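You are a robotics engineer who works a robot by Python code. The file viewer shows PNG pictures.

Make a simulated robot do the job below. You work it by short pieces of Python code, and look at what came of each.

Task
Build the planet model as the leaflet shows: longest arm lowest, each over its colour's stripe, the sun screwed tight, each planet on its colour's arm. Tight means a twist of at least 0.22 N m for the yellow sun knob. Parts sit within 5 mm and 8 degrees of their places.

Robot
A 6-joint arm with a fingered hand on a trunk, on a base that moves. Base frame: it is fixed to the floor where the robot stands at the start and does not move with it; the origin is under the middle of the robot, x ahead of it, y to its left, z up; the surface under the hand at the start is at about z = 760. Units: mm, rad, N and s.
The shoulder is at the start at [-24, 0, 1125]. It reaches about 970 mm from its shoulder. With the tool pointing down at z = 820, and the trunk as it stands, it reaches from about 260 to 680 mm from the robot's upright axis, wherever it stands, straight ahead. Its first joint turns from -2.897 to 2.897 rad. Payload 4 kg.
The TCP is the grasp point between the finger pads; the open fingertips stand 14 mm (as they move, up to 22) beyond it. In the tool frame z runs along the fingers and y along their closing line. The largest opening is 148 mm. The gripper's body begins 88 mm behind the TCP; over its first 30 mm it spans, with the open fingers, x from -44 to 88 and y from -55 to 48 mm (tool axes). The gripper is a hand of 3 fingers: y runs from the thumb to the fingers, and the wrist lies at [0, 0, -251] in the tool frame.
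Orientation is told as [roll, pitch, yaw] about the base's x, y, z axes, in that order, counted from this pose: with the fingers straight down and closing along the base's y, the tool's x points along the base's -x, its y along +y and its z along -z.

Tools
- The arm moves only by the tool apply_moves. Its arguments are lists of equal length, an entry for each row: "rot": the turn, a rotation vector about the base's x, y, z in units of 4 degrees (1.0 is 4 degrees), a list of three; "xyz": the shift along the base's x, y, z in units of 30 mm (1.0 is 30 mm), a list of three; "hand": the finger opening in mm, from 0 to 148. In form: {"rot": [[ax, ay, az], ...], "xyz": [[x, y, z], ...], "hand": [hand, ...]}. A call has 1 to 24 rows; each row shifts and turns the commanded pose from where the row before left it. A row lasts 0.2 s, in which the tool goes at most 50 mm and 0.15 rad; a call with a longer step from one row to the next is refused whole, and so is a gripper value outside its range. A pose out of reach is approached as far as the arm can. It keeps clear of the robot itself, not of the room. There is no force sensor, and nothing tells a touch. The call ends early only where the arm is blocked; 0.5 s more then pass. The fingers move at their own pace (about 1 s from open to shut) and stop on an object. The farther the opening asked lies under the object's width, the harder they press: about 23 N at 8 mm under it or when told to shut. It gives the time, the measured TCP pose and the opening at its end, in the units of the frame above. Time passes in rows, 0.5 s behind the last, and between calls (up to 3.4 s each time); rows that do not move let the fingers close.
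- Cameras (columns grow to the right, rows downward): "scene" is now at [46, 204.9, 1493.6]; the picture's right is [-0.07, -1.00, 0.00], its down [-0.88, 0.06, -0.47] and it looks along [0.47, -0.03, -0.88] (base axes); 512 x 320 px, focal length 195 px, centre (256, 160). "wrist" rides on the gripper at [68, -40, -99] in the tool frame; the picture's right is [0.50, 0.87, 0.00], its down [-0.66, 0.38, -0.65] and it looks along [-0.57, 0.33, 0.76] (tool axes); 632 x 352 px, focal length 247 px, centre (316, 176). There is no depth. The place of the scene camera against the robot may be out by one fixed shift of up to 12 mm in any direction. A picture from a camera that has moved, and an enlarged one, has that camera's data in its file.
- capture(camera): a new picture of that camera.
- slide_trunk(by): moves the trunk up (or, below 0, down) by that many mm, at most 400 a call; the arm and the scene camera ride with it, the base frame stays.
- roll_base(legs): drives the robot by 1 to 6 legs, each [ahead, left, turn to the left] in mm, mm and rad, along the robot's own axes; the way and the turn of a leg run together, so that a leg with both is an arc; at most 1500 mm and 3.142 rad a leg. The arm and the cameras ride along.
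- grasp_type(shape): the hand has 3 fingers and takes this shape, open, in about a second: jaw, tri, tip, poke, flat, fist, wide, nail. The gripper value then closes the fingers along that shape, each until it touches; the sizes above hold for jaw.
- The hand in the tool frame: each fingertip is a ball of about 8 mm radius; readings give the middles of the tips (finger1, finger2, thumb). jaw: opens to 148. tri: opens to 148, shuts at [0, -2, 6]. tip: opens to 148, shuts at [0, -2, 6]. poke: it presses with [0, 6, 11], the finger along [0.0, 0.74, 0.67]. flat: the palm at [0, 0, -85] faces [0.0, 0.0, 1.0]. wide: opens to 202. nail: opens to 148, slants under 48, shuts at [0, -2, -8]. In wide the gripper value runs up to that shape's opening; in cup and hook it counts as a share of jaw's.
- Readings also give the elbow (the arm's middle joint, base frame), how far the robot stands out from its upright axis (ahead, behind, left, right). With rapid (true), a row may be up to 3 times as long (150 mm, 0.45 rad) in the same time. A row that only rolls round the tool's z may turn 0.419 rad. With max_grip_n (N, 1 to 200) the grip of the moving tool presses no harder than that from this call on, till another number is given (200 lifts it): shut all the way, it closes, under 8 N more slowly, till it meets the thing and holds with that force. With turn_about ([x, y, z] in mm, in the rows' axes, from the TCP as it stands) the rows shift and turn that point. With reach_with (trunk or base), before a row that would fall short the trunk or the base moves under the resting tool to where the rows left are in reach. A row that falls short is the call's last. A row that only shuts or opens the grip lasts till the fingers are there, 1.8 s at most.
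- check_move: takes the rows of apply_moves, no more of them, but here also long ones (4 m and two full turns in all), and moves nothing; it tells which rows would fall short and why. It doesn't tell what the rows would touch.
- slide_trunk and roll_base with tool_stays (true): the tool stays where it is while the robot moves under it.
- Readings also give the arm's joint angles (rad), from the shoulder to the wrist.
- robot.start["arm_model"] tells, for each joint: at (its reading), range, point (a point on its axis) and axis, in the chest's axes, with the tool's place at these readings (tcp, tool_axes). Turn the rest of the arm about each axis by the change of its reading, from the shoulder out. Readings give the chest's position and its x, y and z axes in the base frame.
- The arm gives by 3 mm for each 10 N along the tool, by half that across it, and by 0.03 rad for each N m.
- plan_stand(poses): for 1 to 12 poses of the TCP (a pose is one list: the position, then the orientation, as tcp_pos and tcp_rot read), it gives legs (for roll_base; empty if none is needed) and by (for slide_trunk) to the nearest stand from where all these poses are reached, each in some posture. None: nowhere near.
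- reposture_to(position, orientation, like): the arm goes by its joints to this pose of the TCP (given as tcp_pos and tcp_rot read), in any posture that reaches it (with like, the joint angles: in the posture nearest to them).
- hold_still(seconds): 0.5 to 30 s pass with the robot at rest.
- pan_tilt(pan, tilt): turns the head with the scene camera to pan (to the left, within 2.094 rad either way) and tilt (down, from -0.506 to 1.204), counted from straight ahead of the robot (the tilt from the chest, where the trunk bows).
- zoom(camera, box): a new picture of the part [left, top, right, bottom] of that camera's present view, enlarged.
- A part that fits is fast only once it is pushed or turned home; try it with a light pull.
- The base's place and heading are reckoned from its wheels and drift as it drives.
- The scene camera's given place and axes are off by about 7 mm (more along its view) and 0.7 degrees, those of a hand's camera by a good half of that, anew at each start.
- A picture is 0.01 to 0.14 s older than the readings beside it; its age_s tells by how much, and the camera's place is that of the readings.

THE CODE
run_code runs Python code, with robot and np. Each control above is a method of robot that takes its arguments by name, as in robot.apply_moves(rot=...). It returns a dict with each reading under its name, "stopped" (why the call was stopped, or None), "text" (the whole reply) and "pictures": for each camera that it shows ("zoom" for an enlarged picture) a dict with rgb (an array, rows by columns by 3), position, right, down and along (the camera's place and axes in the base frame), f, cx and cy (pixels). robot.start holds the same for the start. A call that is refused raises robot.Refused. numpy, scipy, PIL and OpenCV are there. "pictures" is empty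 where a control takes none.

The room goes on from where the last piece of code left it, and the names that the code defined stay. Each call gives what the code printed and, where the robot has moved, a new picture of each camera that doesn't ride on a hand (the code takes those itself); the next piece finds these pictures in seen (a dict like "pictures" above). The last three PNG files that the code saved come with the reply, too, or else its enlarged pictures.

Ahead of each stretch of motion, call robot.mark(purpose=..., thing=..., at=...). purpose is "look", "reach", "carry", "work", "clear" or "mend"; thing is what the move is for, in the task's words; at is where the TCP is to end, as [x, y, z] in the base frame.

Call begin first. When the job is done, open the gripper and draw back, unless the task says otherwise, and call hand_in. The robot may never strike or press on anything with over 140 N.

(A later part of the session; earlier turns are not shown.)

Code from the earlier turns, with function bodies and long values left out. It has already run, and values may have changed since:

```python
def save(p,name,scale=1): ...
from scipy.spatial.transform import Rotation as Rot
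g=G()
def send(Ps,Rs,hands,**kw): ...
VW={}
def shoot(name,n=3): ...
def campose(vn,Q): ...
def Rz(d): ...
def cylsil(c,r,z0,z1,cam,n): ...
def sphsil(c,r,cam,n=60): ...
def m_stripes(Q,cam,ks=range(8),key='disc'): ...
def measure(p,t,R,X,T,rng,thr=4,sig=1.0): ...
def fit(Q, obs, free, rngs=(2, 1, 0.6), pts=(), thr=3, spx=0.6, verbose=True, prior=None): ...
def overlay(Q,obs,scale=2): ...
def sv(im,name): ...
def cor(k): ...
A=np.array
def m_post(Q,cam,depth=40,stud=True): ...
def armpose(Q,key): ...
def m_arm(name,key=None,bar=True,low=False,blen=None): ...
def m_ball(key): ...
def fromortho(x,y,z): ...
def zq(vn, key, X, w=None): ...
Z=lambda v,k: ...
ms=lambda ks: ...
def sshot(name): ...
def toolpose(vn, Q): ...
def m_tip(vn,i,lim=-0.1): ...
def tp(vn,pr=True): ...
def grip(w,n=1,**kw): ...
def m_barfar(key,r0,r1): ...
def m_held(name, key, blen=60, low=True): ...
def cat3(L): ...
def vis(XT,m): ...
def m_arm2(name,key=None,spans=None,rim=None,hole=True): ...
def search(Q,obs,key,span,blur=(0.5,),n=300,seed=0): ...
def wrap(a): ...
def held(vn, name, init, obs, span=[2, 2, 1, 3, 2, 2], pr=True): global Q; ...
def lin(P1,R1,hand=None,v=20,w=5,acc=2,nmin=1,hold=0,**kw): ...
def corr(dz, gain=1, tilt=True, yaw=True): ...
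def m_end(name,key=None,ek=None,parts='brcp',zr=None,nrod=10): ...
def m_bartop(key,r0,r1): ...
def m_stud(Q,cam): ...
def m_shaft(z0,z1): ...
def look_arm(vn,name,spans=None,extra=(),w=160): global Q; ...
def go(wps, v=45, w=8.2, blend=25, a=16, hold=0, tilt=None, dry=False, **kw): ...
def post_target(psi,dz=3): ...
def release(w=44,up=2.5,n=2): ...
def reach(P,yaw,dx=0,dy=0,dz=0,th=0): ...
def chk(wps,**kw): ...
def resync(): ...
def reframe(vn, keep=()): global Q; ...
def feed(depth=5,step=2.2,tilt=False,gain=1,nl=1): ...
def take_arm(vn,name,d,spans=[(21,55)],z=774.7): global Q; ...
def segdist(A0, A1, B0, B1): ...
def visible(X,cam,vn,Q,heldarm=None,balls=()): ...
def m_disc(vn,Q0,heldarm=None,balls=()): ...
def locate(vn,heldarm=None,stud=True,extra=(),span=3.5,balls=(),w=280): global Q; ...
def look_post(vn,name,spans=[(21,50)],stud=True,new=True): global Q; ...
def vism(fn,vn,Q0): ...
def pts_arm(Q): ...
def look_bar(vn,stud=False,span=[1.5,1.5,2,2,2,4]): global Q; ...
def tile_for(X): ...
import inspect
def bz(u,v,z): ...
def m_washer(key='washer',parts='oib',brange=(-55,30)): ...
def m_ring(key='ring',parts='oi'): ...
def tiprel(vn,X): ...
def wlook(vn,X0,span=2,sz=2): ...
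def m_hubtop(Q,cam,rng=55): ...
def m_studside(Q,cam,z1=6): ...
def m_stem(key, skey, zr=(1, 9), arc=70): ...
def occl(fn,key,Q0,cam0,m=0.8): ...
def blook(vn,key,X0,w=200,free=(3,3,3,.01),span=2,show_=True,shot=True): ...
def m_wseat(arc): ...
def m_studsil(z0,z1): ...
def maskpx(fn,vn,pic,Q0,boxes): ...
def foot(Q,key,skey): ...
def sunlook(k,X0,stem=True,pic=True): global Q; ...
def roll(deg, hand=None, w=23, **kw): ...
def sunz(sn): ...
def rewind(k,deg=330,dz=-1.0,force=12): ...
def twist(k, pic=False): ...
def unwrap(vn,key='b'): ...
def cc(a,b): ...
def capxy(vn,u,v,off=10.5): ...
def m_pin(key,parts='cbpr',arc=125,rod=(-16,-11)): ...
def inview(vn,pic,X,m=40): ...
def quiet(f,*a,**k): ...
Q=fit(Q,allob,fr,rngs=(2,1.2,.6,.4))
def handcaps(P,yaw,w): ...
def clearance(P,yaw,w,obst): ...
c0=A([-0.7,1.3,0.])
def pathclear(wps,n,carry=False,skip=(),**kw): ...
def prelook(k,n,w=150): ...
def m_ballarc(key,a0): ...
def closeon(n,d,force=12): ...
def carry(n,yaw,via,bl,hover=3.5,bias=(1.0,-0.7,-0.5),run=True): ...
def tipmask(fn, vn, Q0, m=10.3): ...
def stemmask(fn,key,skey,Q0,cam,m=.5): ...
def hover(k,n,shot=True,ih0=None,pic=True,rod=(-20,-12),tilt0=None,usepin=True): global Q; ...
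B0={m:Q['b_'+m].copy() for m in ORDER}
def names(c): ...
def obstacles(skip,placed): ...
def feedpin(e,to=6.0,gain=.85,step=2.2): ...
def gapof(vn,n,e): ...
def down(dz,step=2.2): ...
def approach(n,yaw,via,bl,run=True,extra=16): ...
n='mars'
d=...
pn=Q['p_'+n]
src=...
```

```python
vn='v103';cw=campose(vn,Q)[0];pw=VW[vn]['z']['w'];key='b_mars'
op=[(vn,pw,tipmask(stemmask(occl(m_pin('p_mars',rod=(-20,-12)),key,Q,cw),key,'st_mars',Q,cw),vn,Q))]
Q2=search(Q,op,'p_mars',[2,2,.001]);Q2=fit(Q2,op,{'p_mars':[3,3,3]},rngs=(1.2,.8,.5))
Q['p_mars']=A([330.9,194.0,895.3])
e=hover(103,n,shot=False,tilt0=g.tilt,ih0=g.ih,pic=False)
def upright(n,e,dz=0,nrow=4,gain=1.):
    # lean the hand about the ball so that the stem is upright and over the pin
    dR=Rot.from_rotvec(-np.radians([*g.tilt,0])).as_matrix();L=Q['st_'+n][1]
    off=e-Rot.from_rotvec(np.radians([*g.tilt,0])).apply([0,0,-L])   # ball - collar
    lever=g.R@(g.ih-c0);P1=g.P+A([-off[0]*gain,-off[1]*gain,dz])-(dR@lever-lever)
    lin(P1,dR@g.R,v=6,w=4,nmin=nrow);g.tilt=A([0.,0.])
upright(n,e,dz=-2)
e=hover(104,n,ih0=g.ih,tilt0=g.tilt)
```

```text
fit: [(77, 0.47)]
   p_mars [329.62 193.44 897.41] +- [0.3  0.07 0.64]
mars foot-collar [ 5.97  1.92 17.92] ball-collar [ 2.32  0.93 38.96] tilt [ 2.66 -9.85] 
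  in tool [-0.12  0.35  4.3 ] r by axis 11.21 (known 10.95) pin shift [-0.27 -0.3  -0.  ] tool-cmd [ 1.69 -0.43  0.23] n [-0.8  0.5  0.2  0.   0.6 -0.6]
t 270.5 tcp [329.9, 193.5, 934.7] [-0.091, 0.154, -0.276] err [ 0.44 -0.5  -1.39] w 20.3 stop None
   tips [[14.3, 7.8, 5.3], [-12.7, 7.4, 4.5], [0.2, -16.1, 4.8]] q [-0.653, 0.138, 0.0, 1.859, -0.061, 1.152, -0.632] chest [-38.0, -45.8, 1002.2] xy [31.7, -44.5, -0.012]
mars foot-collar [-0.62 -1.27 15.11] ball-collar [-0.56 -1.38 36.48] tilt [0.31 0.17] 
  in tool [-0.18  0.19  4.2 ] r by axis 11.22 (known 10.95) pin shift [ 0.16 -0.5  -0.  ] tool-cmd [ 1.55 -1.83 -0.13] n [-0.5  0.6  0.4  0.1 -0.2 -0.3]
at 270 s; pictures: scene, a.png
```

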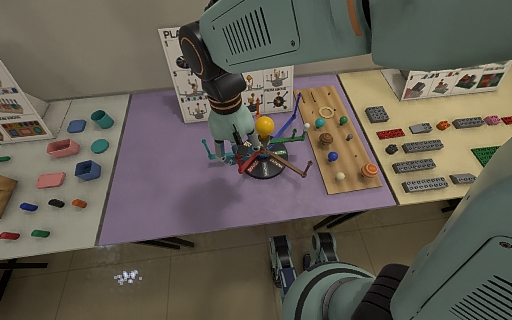

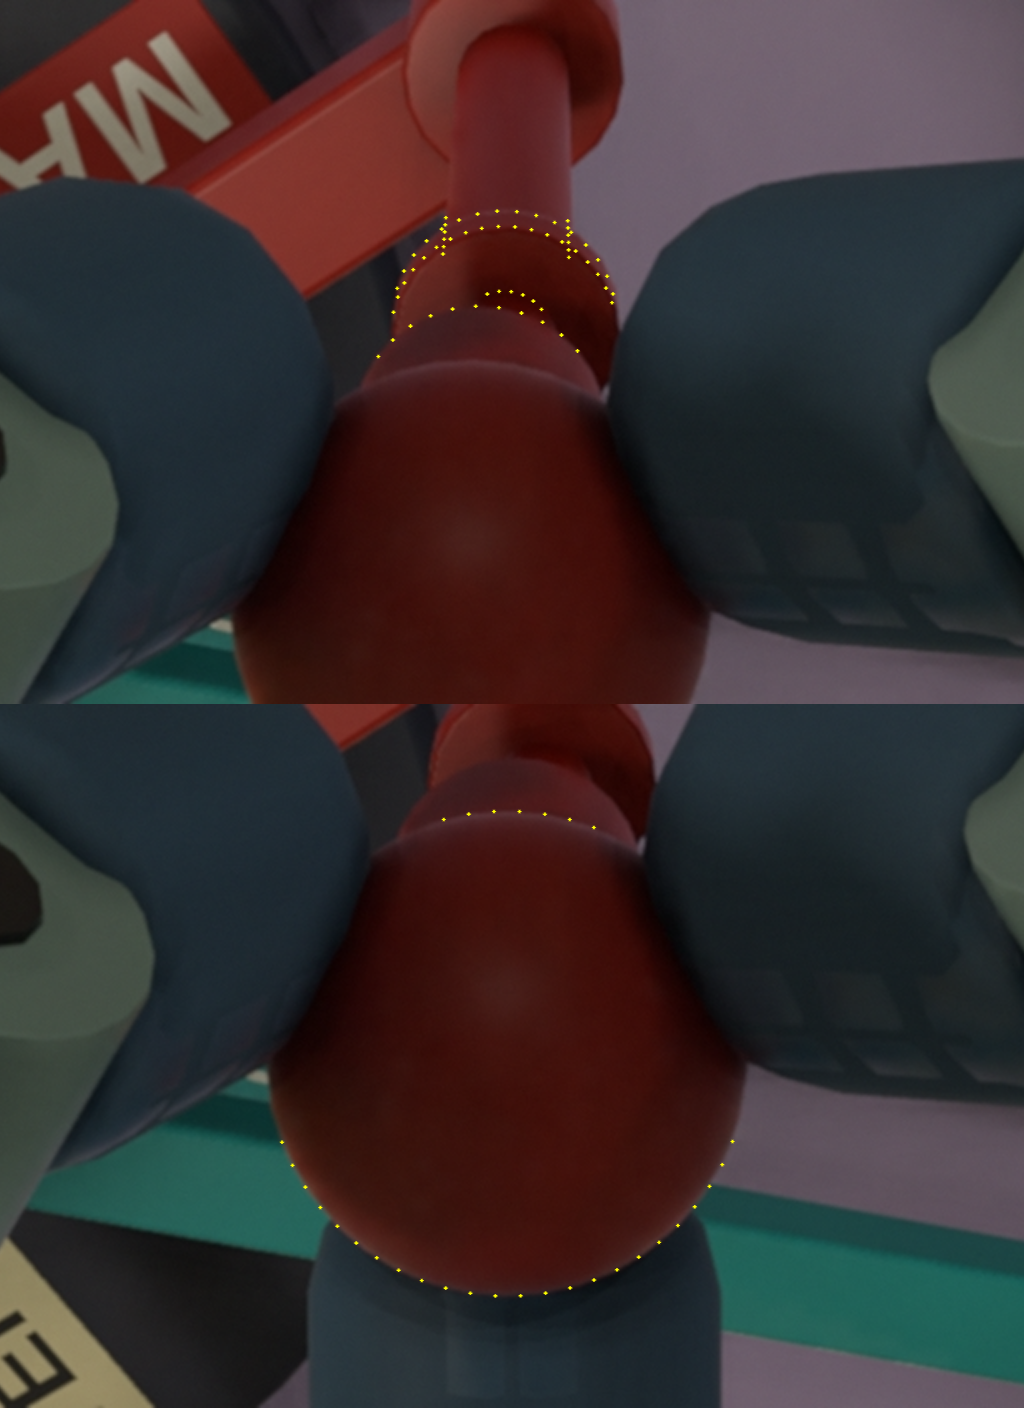

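```python
feedpin(e,5.0,gain=.85)
e=hover(105,n,ih0=g.ih,tilt0=g.tilt,rod=(-28,-18));print('gap',gapof('v105',n,e))
```

```text
t 272.1 tcp [329.2, 194.9, 925.2] [-0.091, 0.154, -0.276] err [-0.79 -0.18 -0.78] w 20.5 stop None
   tips [[14.3, 7.8, 5.3], [-12.7, 7.4, 4.5], [0.4, -16.3, 4.7]] q [-0.651, 0.154, 0.0, 1.869, -0.061, 1.127, -0.63] chest [-37.9, -45.7, 1002.2] xy [31.7, -44.5, -0.012]
mars foot-collar [ 0.08 -0.09  4.72] ball-collar [ 0.22 -0.1  26.1 ] tilt [0.02 0.39] 
  in tool [-0.18  0.3   4.12] r by axis 11.20 (known 10.95) pin shift [-0.5  -0.48  0.  ] tool-cmd [ 1.09 -1.7  -0.47] n [-1.   0.8  1.6 -0.2 -0.7  1.2]
gap 4.861299469516644
at 272 s; pictures: scene, a.png
```

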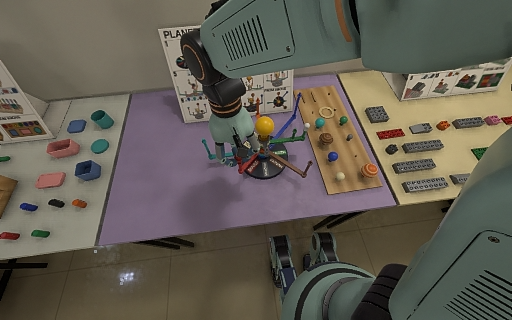

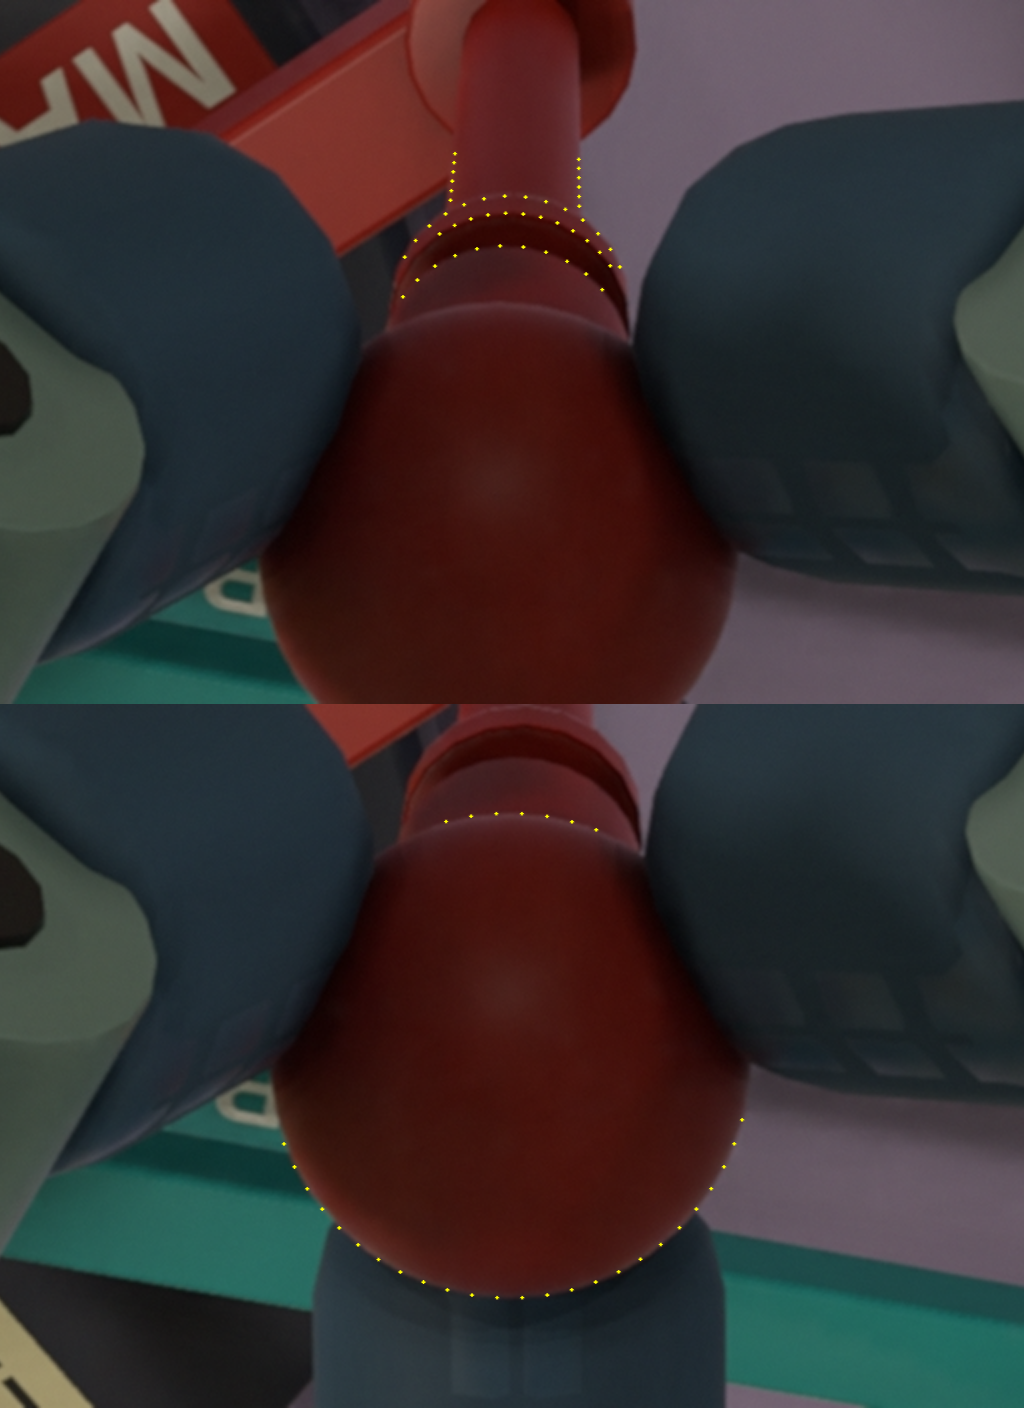

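```python
robot.mark(purpose='work',thing='mars planet',at=[330,195,919])
down(4.8+2.3)
e=hover(106,n,ih0=g.ih,tilt0=g.tilt,rod=(-28,-18));print('gap',gapof('v106',n,e))
c0=A([-.55,.7,0.])
D=[]
for vn in ['v%d'%k for k in [72,78,79,80,81,82,84,86,88,95,96,97,98,99,100,101,103,104,105,106]]+['t%d'%k for k in range(9)]:
    P,R=toolpose(vn,Q);Q0=dict(Q);Q0['n_'+vn]=np.zeros(6);Pc,Rc=toolpose(vn,Q0);C=P+R@c0
    D.append(np.r_[C-A(VW[vn]['st']['tcp_pos']),C-(Pc+Rc@c0)])
D=A(D);print('true-reading',D[:,:3].mean(0),D[:,:3].std(0));print('true-camera',D[:,3:].mean(0),D[:,3:].std(0));print([np.corrcoef(D[:,i],D[:,i+3])[0,1].round(2) for i in range(3)])
```

```text
t 273.2 tcp [330.0, 194.5, 918.5] [-0.092, 0.154, -0.276] err [ 0.01 -0.58 -0.38] w 20.6 stop None
   tips [[14.3, 7.8, 5.3], [-12.7, 7.4, 4.5], [0.4, -16.3, 4.7]] q [-0.649, 0.162, 0.0, 1.878, -0.061, 1.11, -0.632] chest [-38.0, -45.7, 1002.2] xy [31.7, -44.5, -0.012]
mars foot-collar [-0.77 -0.12 -1.35] ball-collar [ 0.43 -0.01 19.99] tilt [-0.29  3.22] 
  in tool [-0.14  0.36  4.01] r by axis 11.20 (known 10.95) pin shift [-0.86 -0.53 -0.  ] tool-cmd [ 0.94 -1.74  0.42] n [-1.2  0.4  0.2 -0.3 -1.1  1.5]
gap -3.196964845064734
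true-reading [ 1.39 -1.02 -0.13] [0.77 0.91 0.61]
true-camera [ 0.99 -0.2  -0.29] [0.69 0.58 0.45]
[np.float64(0.42), np.float64(0.24), np.float64(0.06)]
at 273 s; pictures: scene, a.png
```

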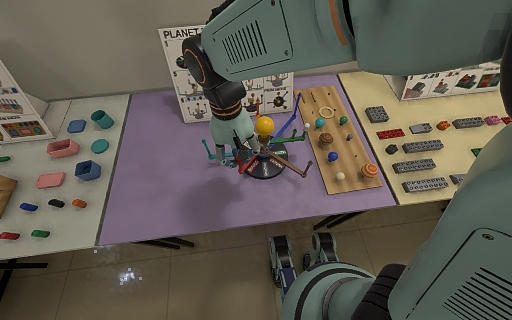

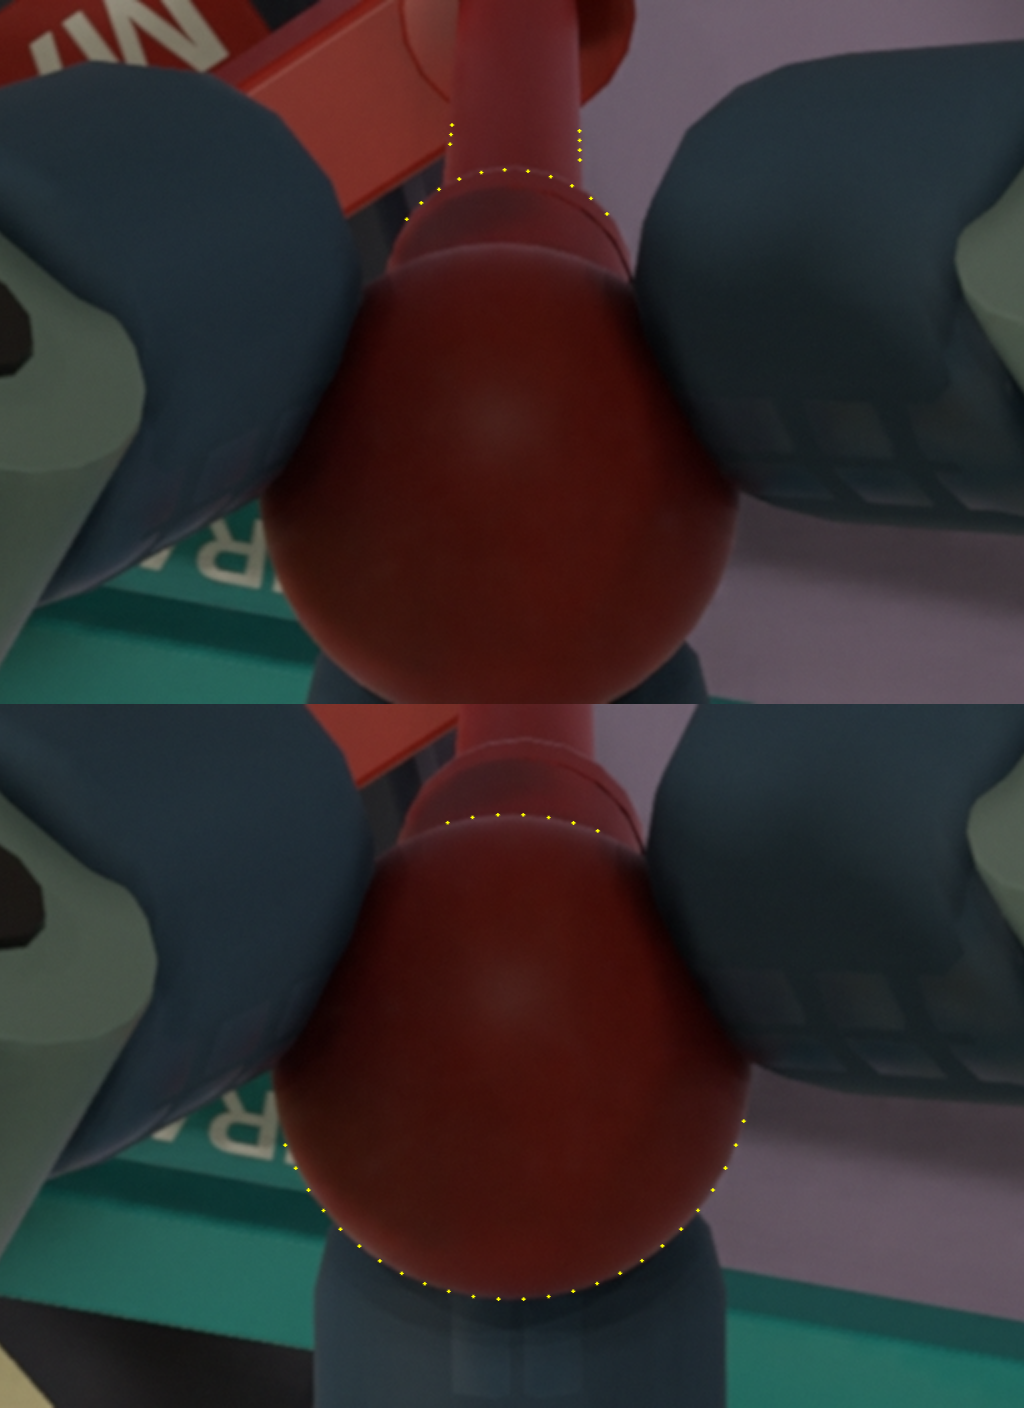

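```python
def letgo(n):
    robot.mark(purpose='clear',thing=n+' planet',at=[float(v) for v in g.P])
    w=round(2*B0[n][3]+14);send([g.P+[0,0,1.0]]*2,[g.R]*2,[w]*2);g.placed.append(n);return w
RN=dict(mercury=9.0,mars=11.,venus=13.1,earth=14.,neptune=16.,uranus=17.,jupiter=22.9)
def prelook(k,n):
    vn='v%d'%k;sn='s%d'%k;key='b_'+n;shoot(vn,0);Q['n_'+vn]=np.zeros(6);Q[key]=np.r_[B0[n][:3],RN.get(n,B0[n][3])]
    # prior of the camera pose: blend of the camera's own data and the TCP reading
    P,R=toolpose(vn,Q);C=P+R@c0;Cm=.6*(C+[.7,-.2,-.3])+.4*(A(g.st['tcp_pos'])+[1.,-1.,-.1]);best=None
    J=np.stack([toolpose(vn,{**Q,'n_'+vn:np.eye(6)[i]})[0]-P for i in range(3)],1);Q['n_'+vn][:3]=np.linalg.solve(J,Cm-C)
    p=zq(vn,key,A(Q[key][:3])-[0,0,4],max(110,Q[key][3]*9));ob=[(vn,p,tipmask(m_ball(key),vn,Q))]
    Q2=search(Q,ob,key,[2.5,2.5,.01,.3]);ob=[(vn,p,tipmask(m_ball(key),vn,Q2))]
    Q2=quiet(fit,Q2,ob,{key:[2,2,.01,.5]},rngs=(1.5,1,.5));cw=campose(vn,Q2)[0];P,R=toolpose(vn,Q2);d=Q2[key][:3]-cw;r1=Q2[key][3]
    h=d[:2]/np.linalg.norm(d[:2])
    s=A([0,((B0[n][:2]-Q2[key][:2])@h)/np.linalg.norm(d[:2]),Q[key][3]/r1-1]);sg=A([.8/abs(d[2]),.9/np.linalg.norm(d[:2]),.012]);sm=(s/sg**2).sum()/(1/sg**2).sum()
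    ih=R.T@(cw+d*(1+sm)-P);print('depth votes (z, xy, r) mm',s*130,'r',r1*(1+sm),'in tool',ih,'tool-cmd',P-g.P)
    sv(overlay(Q2,ob),'a.png');g.pre=ih;return R@(ih-c0-A([0,0,5.5]))
def inhand(k,n,pic=True):
    global Q
    vn='v%d'%k;key='b_'+n;sk='st_'+n;r=RN.get(n,B0[n][3]);shoot(vn,0);Q['n_'+vn]=np.zeros(6);P,R=toolpose(vn,Q);cw=campose(vn,Q)[0]
    Q[key]=np.r_[P+R@A([-.5,.7,4.4]),r,0,0];pb=zq(vn,'b',Q[key][:3]-[0,0,4],max(110,r*9))
    mb=m_ballarc(key,.35) if r<9.5 else m_ball(key)
    ob=[(vn,pb,tipmask(mb,vn,Q))];Q=search(Q,ob,key,[1.2,1.2,1.5,.001,.001,.001],n=500);ob=[(vn,pb,tipmask(mb,vn,Q))]
    Q=quiet(fit,Q,ob,{key:[2,2,2,.001,.001,.001]},rngs=(1.5,1,.5))
    os_=[(vn,pb,tipmask(occl(m_stem(key,sk,arc=50),key,Q,cw,.3),vn,Q))];Q2=search(Q,os_,key,[.001,.001,.001,.001,6,6],n=900)
    os_=[(vn,pb,tipmask(occl(m_stem(key,sk,arc=85),key,Q2,cw,.3),vn,Q2))];Q=quiet(fit,Q2,os_,{key:[.001,.001,.001,.001,8,8]},rngs=(1.2,.8,.5))
    g.ih=R.T@(Q[key][:3]-P);g.tilt=Q[key][4:].copy();print('held: in tool',g.ih,'tilt',g.tilt)
    if pic: sv(overlay(Q,ob+os_),'b.png')
w=letgo('mars');n='earth'
if approach(n,-50,[[g.P[0]+2,g.P[1],985,g.yaw,w],[420,10,988,-32],[515,-175,900,-50]],[20,60,35]):
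    d=prelook(107,n);print('correction',d)
    sshot('s107');Q['n_s107']=np.zeros(6);save(zq('s107','w',Q['p_mars']+[0,0,8],36),'b.png',2)
```

```text
t 274.0 tcp [330.6, 195.0, 918.8] [-0.091, 0.154, -0.276] err [ 0.61 -0.08 -1.08] w 34.0 stop None
   tips [[19.7, 10.7, 4.7], [-18.8, 10.4, 4.9], [-0.3, -24.3, 4.6]] q [-0.648, 0.162, 0.0, 1.874, -0.061, 1.112, -0.632] chest [-37.9, -45.7, 1002.1] xy [31.7, -44.5, -0.012]
clearance (np.float64(4.0), 'mars', array([330., 195., 923., -15.])) rows 18
18 every row is in reach
t 278.0 tcp [521.7, -186.9, 797.3] [-0.001, -0.004, -0.877] err [ 0.27 -0.24 -1.2 ] w 43.0 stop None
   tips [[26.9, 14.8, 5.9], [-26.4, 14.9, 5.9], [0.6, -29.4, 6.0]] q [0.257, 0.508, 0.0, 1.625, 0.065, 0.813, -1.002] chest [-37.9, -45.7, 1002.2] xy [31.7, -44.5, -0.012]
depth votes (z, xy, r) mm [0.   0.33 1.96] r 13.843328037272814 in tool [0.62 0.01 3.86] tool-cmd [ 0.67 -1.74 -1.84]
correction [-1.28  0.47  1.63]
at 278 s; pictures: scene, a.png, b.png
```

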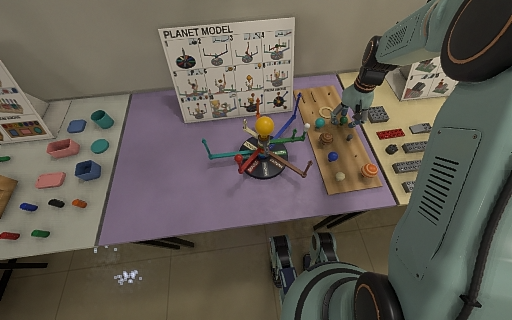

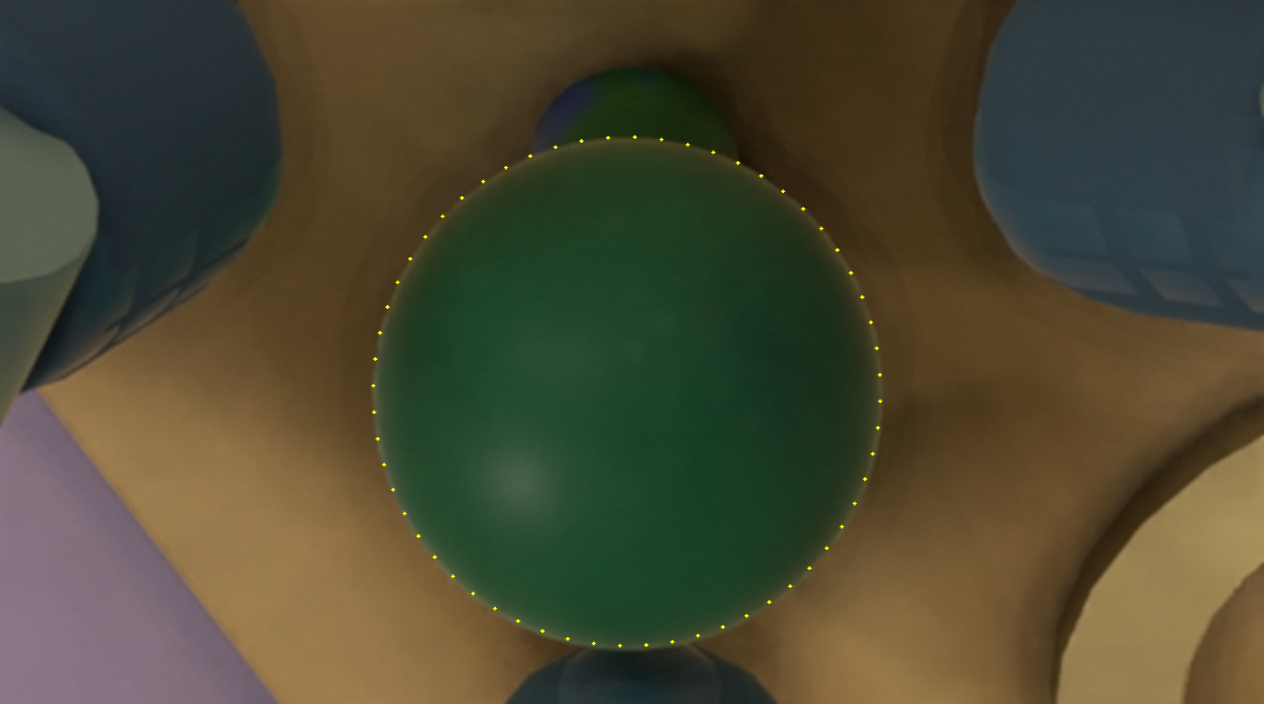

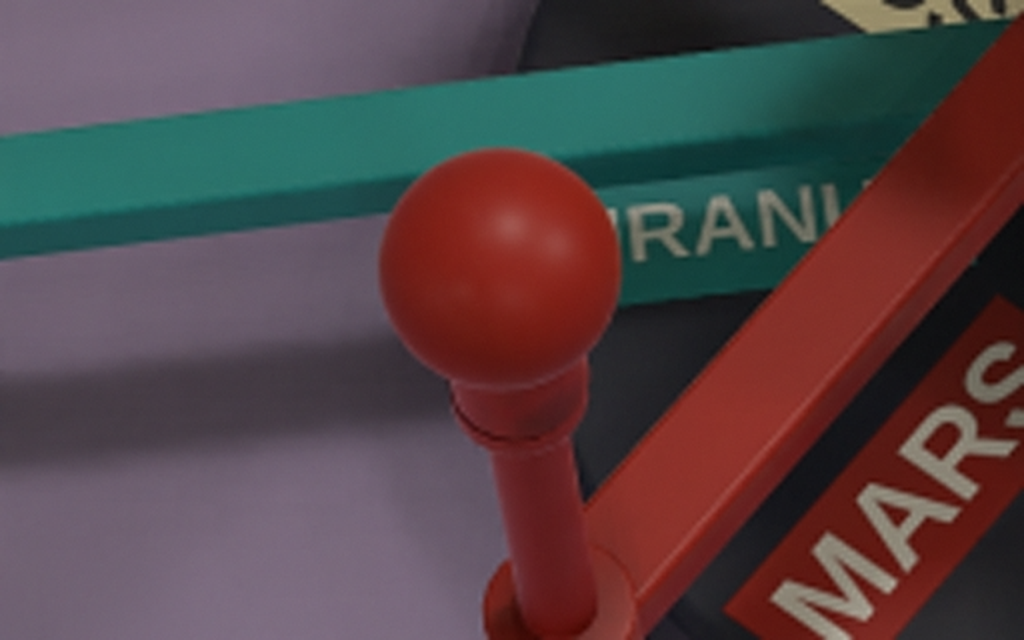

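```python
closeon(n,d*A([.6,.6,.7]),force=13)
inhand(108,n)
```

```text
t 279.3 tcp [520.7, -186.4, 798.2] [-0.001, -0.004, -0.877] err [ 0.04 -0.02 -1.44] w 23.5 stop None
   tips [[17.5, 9.3, 5.1], [-17.1, 10.2, 5.4], [-0.4, -18.5, 5.2]] q [0.257, 0.504, 0.0, 1.63, 0.065, 0.813, -1.0] chest [-37.9, -45.7, 1002.2] xy [31.7, -44.5, -0.012]
held: in tool [-0.02  1.47  4.01] tilt [-1.93  0.73]
at 279 s; pictures: scene, b.png
```

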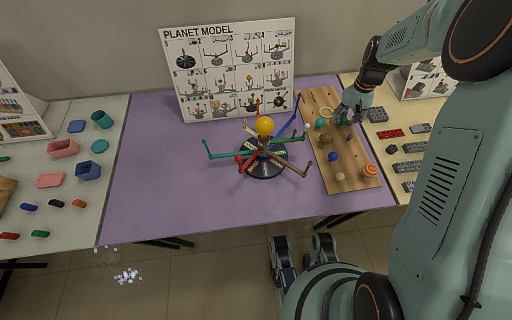

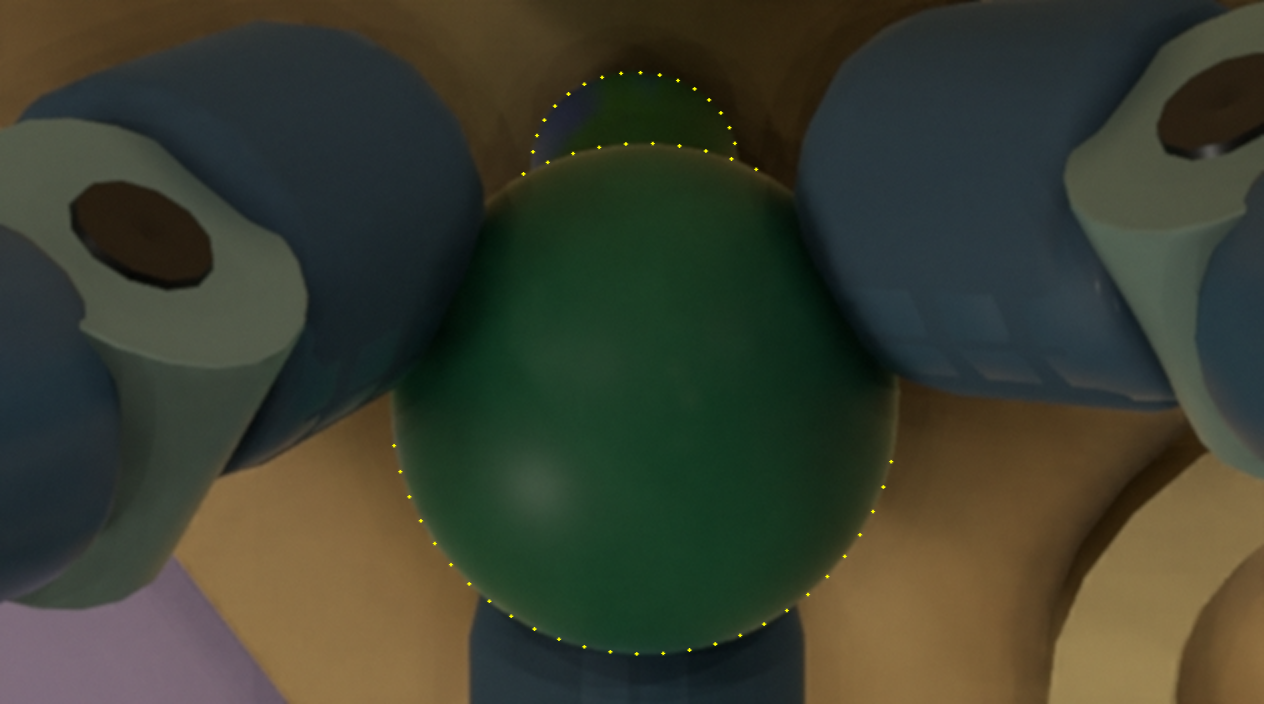

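```python
for m,r_ in RN.items(): Q['b_'+m][3]=r_
pn=Q['p_'+n]
if carry(n,-57.6,[[515,-175,870,-50],[455,-60,966,-55],[pn[0]+1,pn[1]-3,966,-57.6]],[30,40,12],bias=(0.5,-0.8,-0.6)):
    e=hover(109,n,ih0=g.ih,tilt0=g.tilt,tspan=4)
```

```text
clearance (np.float64(17.7), 'moon', array([427.,   4., 966., -57.])) rows 15
15 every row is in reach
t 282.8 tcp [416.4, 30.0, 939.6] [0.001, 0.003, -1.013] err [ 0.05  1.11 -0.14] w 23.5 stop None
   tips [[17.5, 9.3, 5.1], [-17.1, 10.2, 5.4], [-0.4, -18.5, 5.2]] q [-0.208, 0.038, 0.0, 1.93, -0.044, 0.979, -0.342] chest [-37.9, -45.7, 1002.2] xy [31.7, -44.5, -0.012]
earth foot-collar [ 0.08  1.15 15.74] ball-collar [ 0.71  1.75 40.62] tilt [-1.39  1.44] 
  in tool [0.09 1.78 4.26] r by axis 14.01 (known 14.00) pin shift [ 0.62 -0.23  0.  ] tool-cmd [ 0.38 -0.32 -0.61] n [-1.2  0.7 -0.5 -0.1 -0.3 -0.5]
at 283 s; pictures: scene, a.png
```

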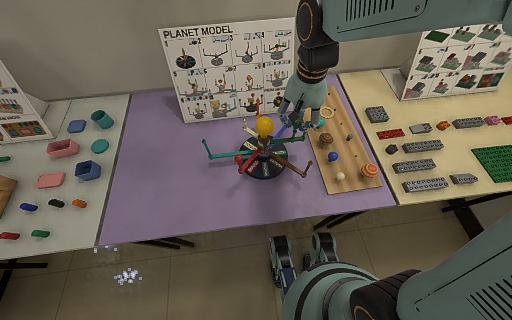

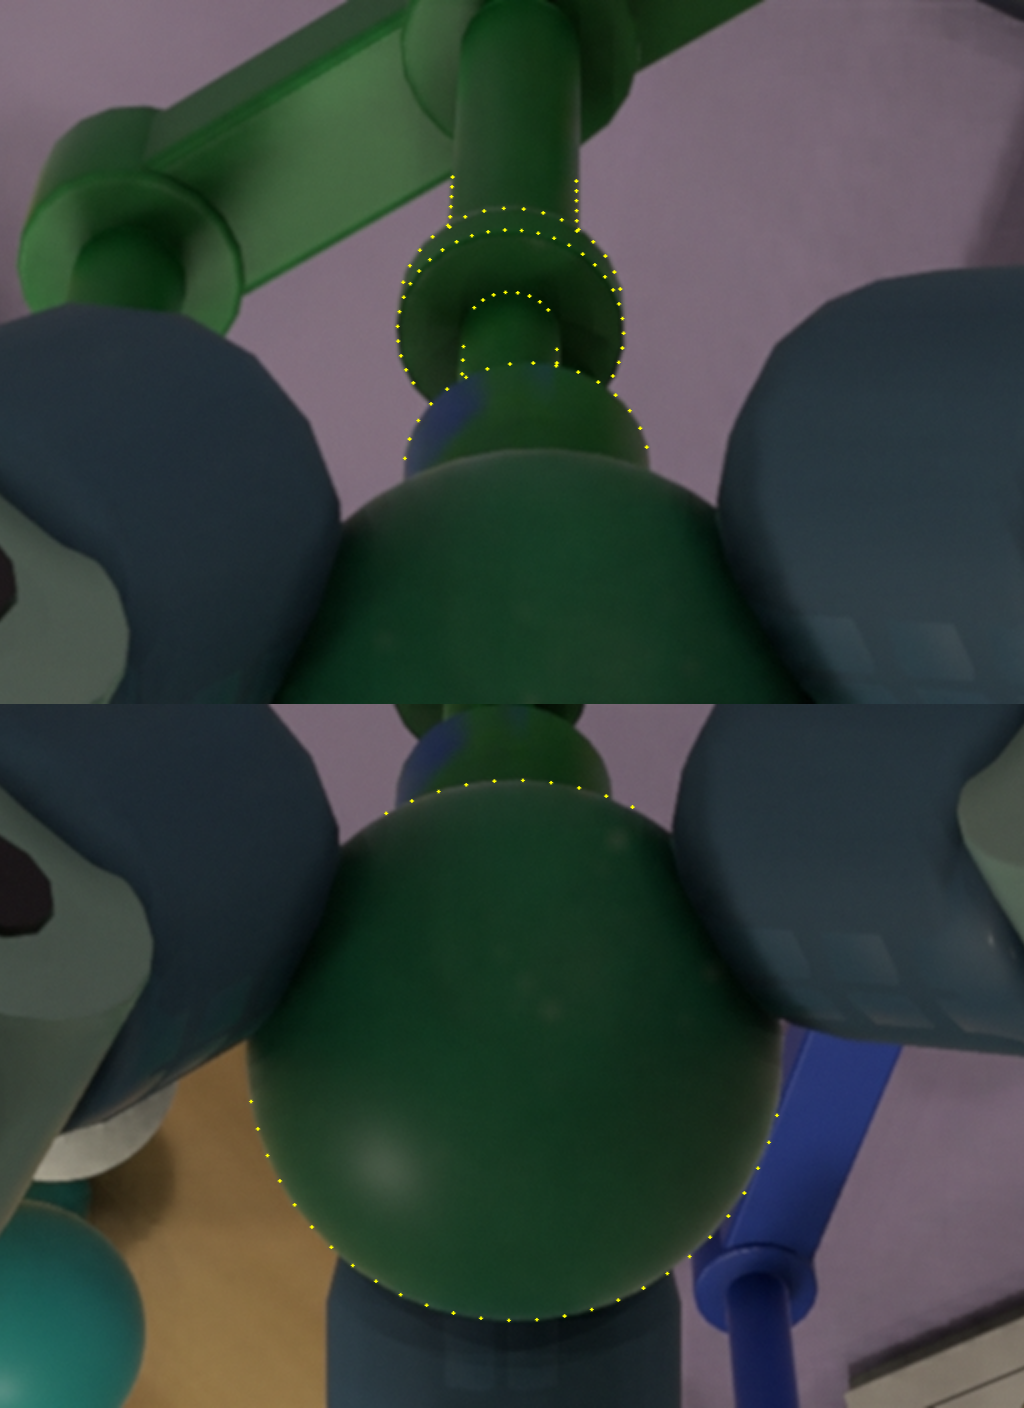

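```python
def seat(k,n,e,rod=(-22,-14)):
    ih_before=g.ih.copy();t_before=g.tilt.copy()
    feedpin(e,6.0,gain=.85)
    e=hover(k,n,ih0=g.ih,tilt0=g.tilt,rod=rod);gp=gapof('v%d'%k,n,e);print('gap',gp)
    if abs(g.ih[2]-ih_before[2])<0.7 and e[2]<7.2 and np.hypot(*e[:2])<0.9 and np.abs(g.tilt).max()<4.5:
        robot.mark(purpose='work',thing=n+' planet',at=[float(g.P[0]),float(g.P[1]),float(g.P[2]-gp)])
        down((gp+e[2])/2+2.2)
        shoot('v%d'%(k+1),0);Q['n_v%d'%(k+1)]=np.zeros(6);save(zq('v%d'%(k+1),'w',Q['p_'+n]+[0,0,6],105),'b.png',2);tp('v%d'%(k+1));return True
    print('NOT pressed');return False
seat(110,n,e)
```

```text
t 284.2 tcp [415.6, 27.5, 928.7] [0.0, 0.006, -1.013] err [-0.68 -0.42 -1.3 ] w 23.5 stop None
   tips [[17.5, 9.3, 5.1], [-17.1, 10.2, 5.4], [-0.4, -18.5, 5.2]] q [-0.202, 0.051, 0.0, 1.946, -0.044, 0.953, -0.347] chest [-37.9, -45.7, 1002.2] xy [31.7, -44.5, -0.012]
earth foot-collar [-0.12 -0.25  5.92] ball-collar [ 0.48  0.09 30.8 ] tilt [-0.78  1.4 ] 
  in tool [0.03 1.7  4.29] r by axis 14.01 (known 14.00) pin shift [ 0.59 -0.37  0.  ] tool-cmd [ 0.22 -1.05 -0.67] n [-0.7  0.3 -0.5  0.1 -0.1 -0.7]
gap 5.941217384498252
t 285.5 tcp [416.8, 27.8, 923.0] [0.001, 0.006, -1.013] err [ 0.52 -0.12  1.13] w 24.4 stop None
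   tips [[17.1, 10.0, 5.3], [-17.3, 8.8, 5.2], [-0.4, -18.5, 5.2]] q [-0.201, 0.059, 0.0, 1.953, -0.044, 0.934, -0.347] chest [-38.1, -45.8, 1002.2] xy [31.7, -44.5, -0.012]
v111 tool [416.96  27.37 921.98] rpy deg [  0.04   0.2  -58.07] - cmd [ 0.68 -0.55  0.11] rot err mrad [ 3.34  1.35 -8.27]
at 285 s; pictures: scene, a.png, b.png
```

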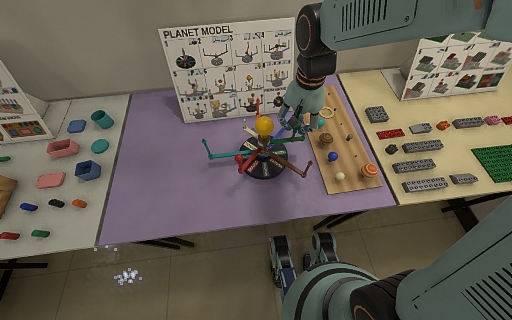

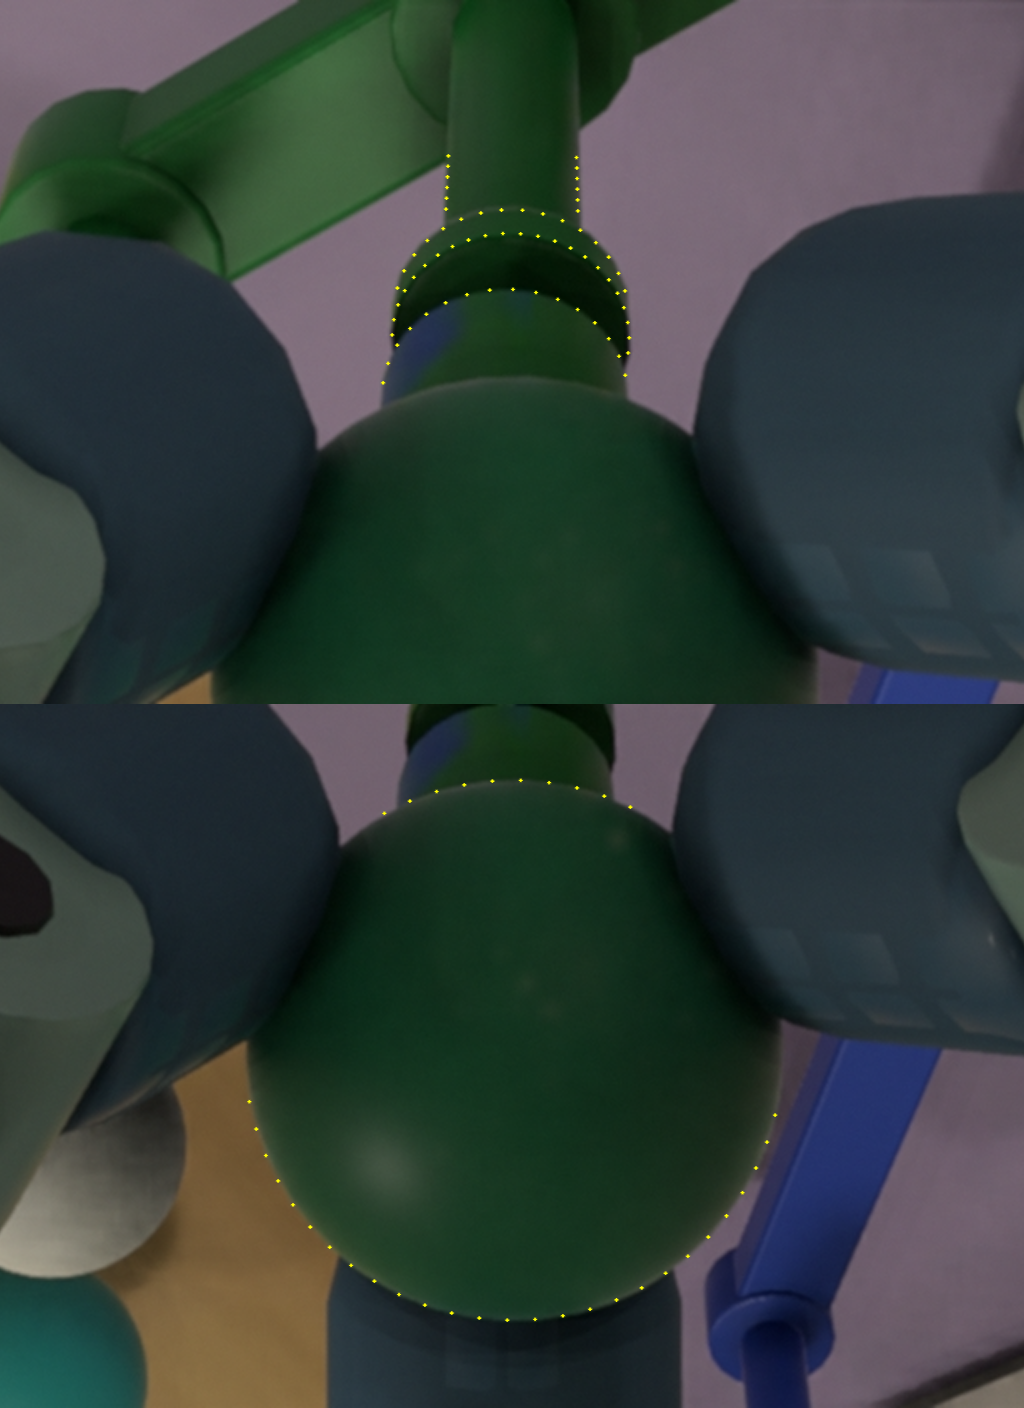

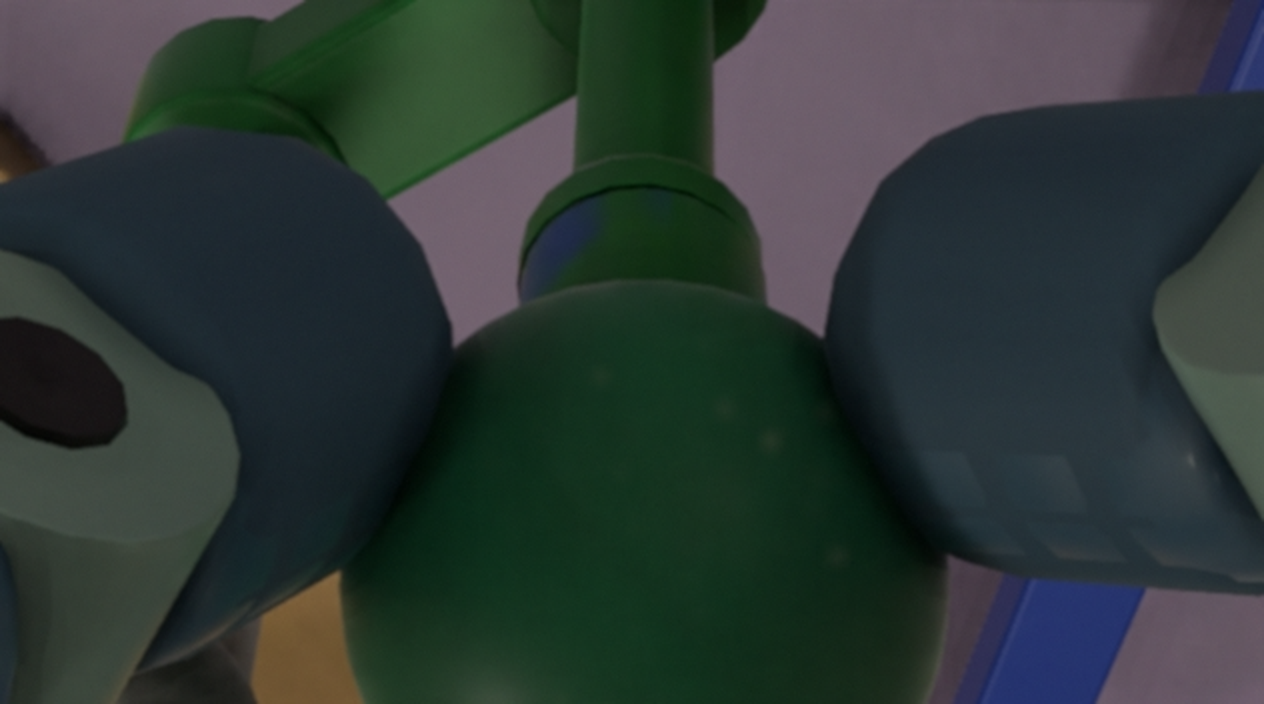

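```python
w=letgo('earth');n='venus'
if approach(n,-88,[[g.P[0],g.P[1],966,g.yaw,w],[335,-85,950,-78],[306,-111,870,-88]],[15,45,25]):
    d=prelook(112,n);print('correction',d)
    sshot('s112');Q['n_s112']=np.zeros(6);save(zq('s112','w',Q['p_earth']+[0,-12,12],45),'b.png',2)
```

```text
t 286.4 tcp [416.7, 27.8, 923.0] [0.0, 0.006, -1.013] err [ 0.42 -0.12  0.13] w 43.6 stop None
   tips [[25.2, 13.1, 4.8], [-23.9, 13.5, 5.9], [0.0, -29.1, 5.7]] q [-0.201, 0.059, 0.0, 1.953, -0.045, 0.935, -0.346] chest [-37.9, -45.7, 1002.1] xy [31.7, -44.5, -0.012]
clearance (np.float64(4.5), 'earth', array([416.,  28., 927., -58.])) rows 12
12 every row is in reach
t 289.2 tcp [306.3, -111.0, 795.3] [-0.001, 0.001, -1.541] err [ 0.63  0.33 -2.52] w 41.7 stop None
   tips [[24.9, 14.9, 6.1], [-25.4, 15.1, 5.7], [0.4, -28.5, 6.5]] q [0.206, 0.091, 0.0, 2.424, 0.101, 0.435, -0.337] chest [-37.8, -45.7, 1002.2] xy [31.7, -44.5, -0.012]
depth votes (z, xy, r) mm [ 0.   -1.13  2.06] r 12.910536188146212 in tool [-0.23  0.12  3.04] tool-cmd [ 1.34 -1.03 -2.39]
correction [-0.59  0.29  2.46]
at 289 s; pictures: scene, a.png, b.png
```

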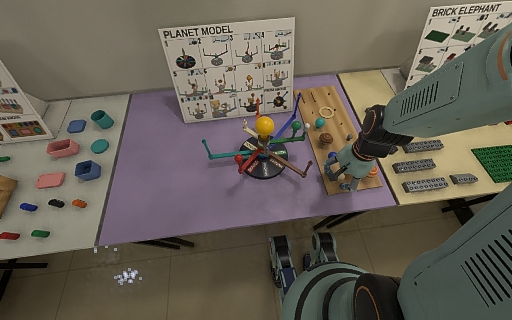

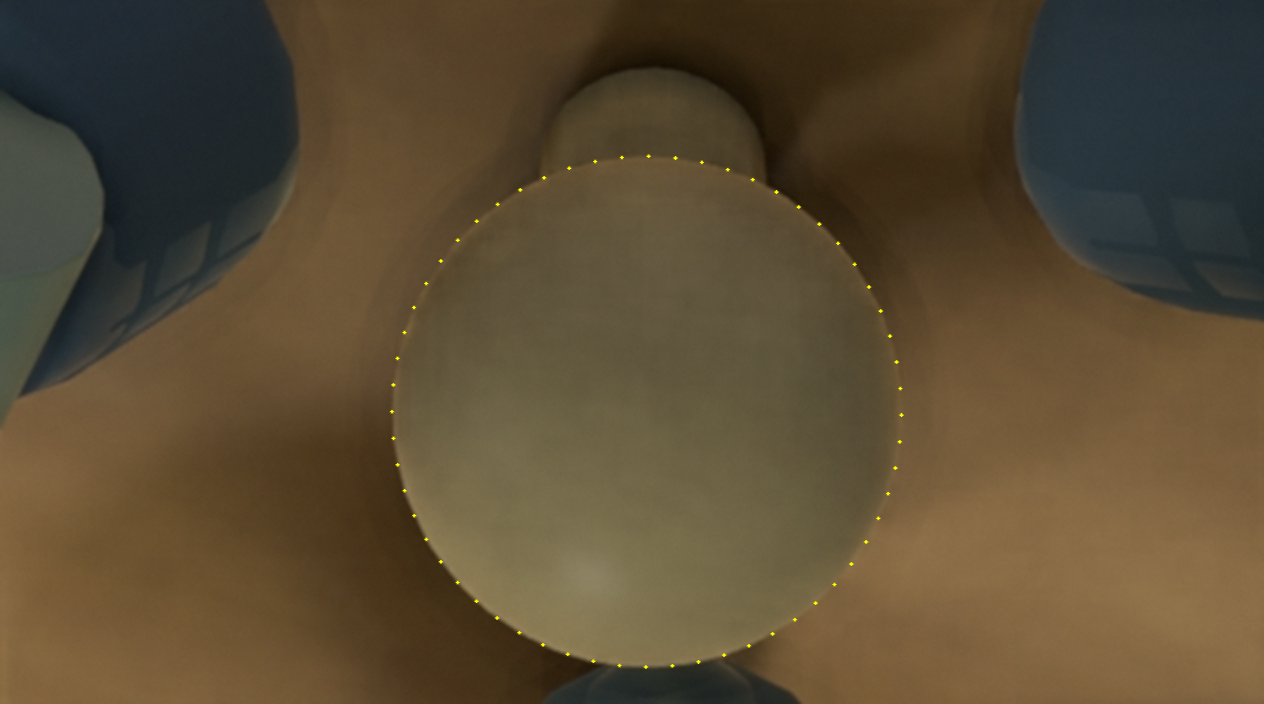

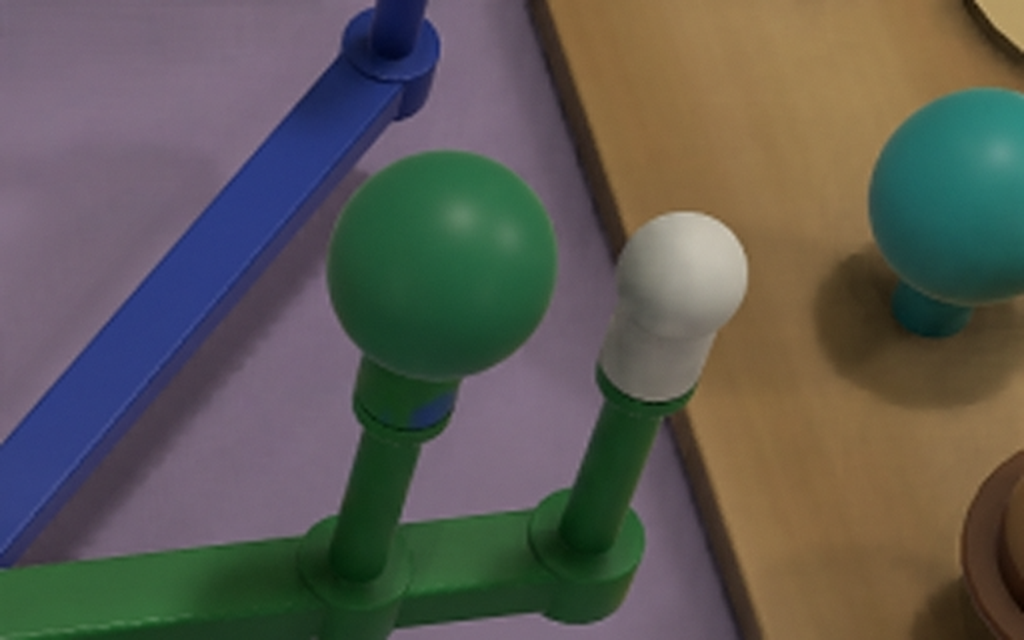

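```python
closeon(n,d*A([.6,.6,.7]),force=13)
inhand(113,n)
pn=Q['p_'+n]
if np.abs(g.tilt).max()<4 and carry(n,-102.6,[[308,-108,900,-88],[360,0,1003,-95],[pn[0]-3,pn[1]-5,1003,-102.6]],[35,50,22],bias=(0.7,-0.3,-0.6)):
    e=hover(114,n,ih0=g.ih,tilt0=g.tilt,tspan=4,rod=(-16,-11))
```

```text
t 290.7 tcp [305.1, -110.3, 798.0] [-0.001, 0.001, -1.541] err [-0.21  0.86 -1.54] w 20.6 stop None
   tips [[15.0, 9.3, 4.3], [-16.6, 10.1, 5.8], [0.1, -16.3, 6.3]] q [0.206, 0.084, 0.0, 2.424, 0.099, 0.442, -0.335] chest [-38.0, -45.7, 1002.2] xy [31.7, -44.5, -0.012]
held: in tool [-1.33  2.46  5.63] tilt [1.09 3.18]
clearance (np.float64(16.8), 'sun', array([ 427.,  113., 1003., -100.])) rows 19
19 every row is in reach
t 294.8 tcp [460.0, 171.0, 941.0] [-0.002, -0.001, -1.799] err [-0.76 -0.17  0.97] w 20.0 stop None
   tips [[15.0, 9.3, 4.3], [-16.5, 10.6, 5.6], [0.0, -15.6, 4.9]] q [-0.487, 0.26, 0.0, 1.62, -0.103, 1.089, 0.74] chest [-37.9, -45.7, 1002.2] xy [31.7, -44.5, -0.012]
venus foot-collar [-0.08 -1.98 15.96] ball-collar [ 1.14 -2.25 39.91] tilt [0.66 2.92] 
  in tool [-0.63  2.4   4.64] r by axis 12.82 (known 13.10) pin shift [ 0.09 -0.29 -0.  ] tool-cmd [-0.25 -1.69 -0.03] n [ 1.  -0.1  0.4 -0.2 -0.   0. ]
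at 295 s; pictures: scene, b.png, a.png
```

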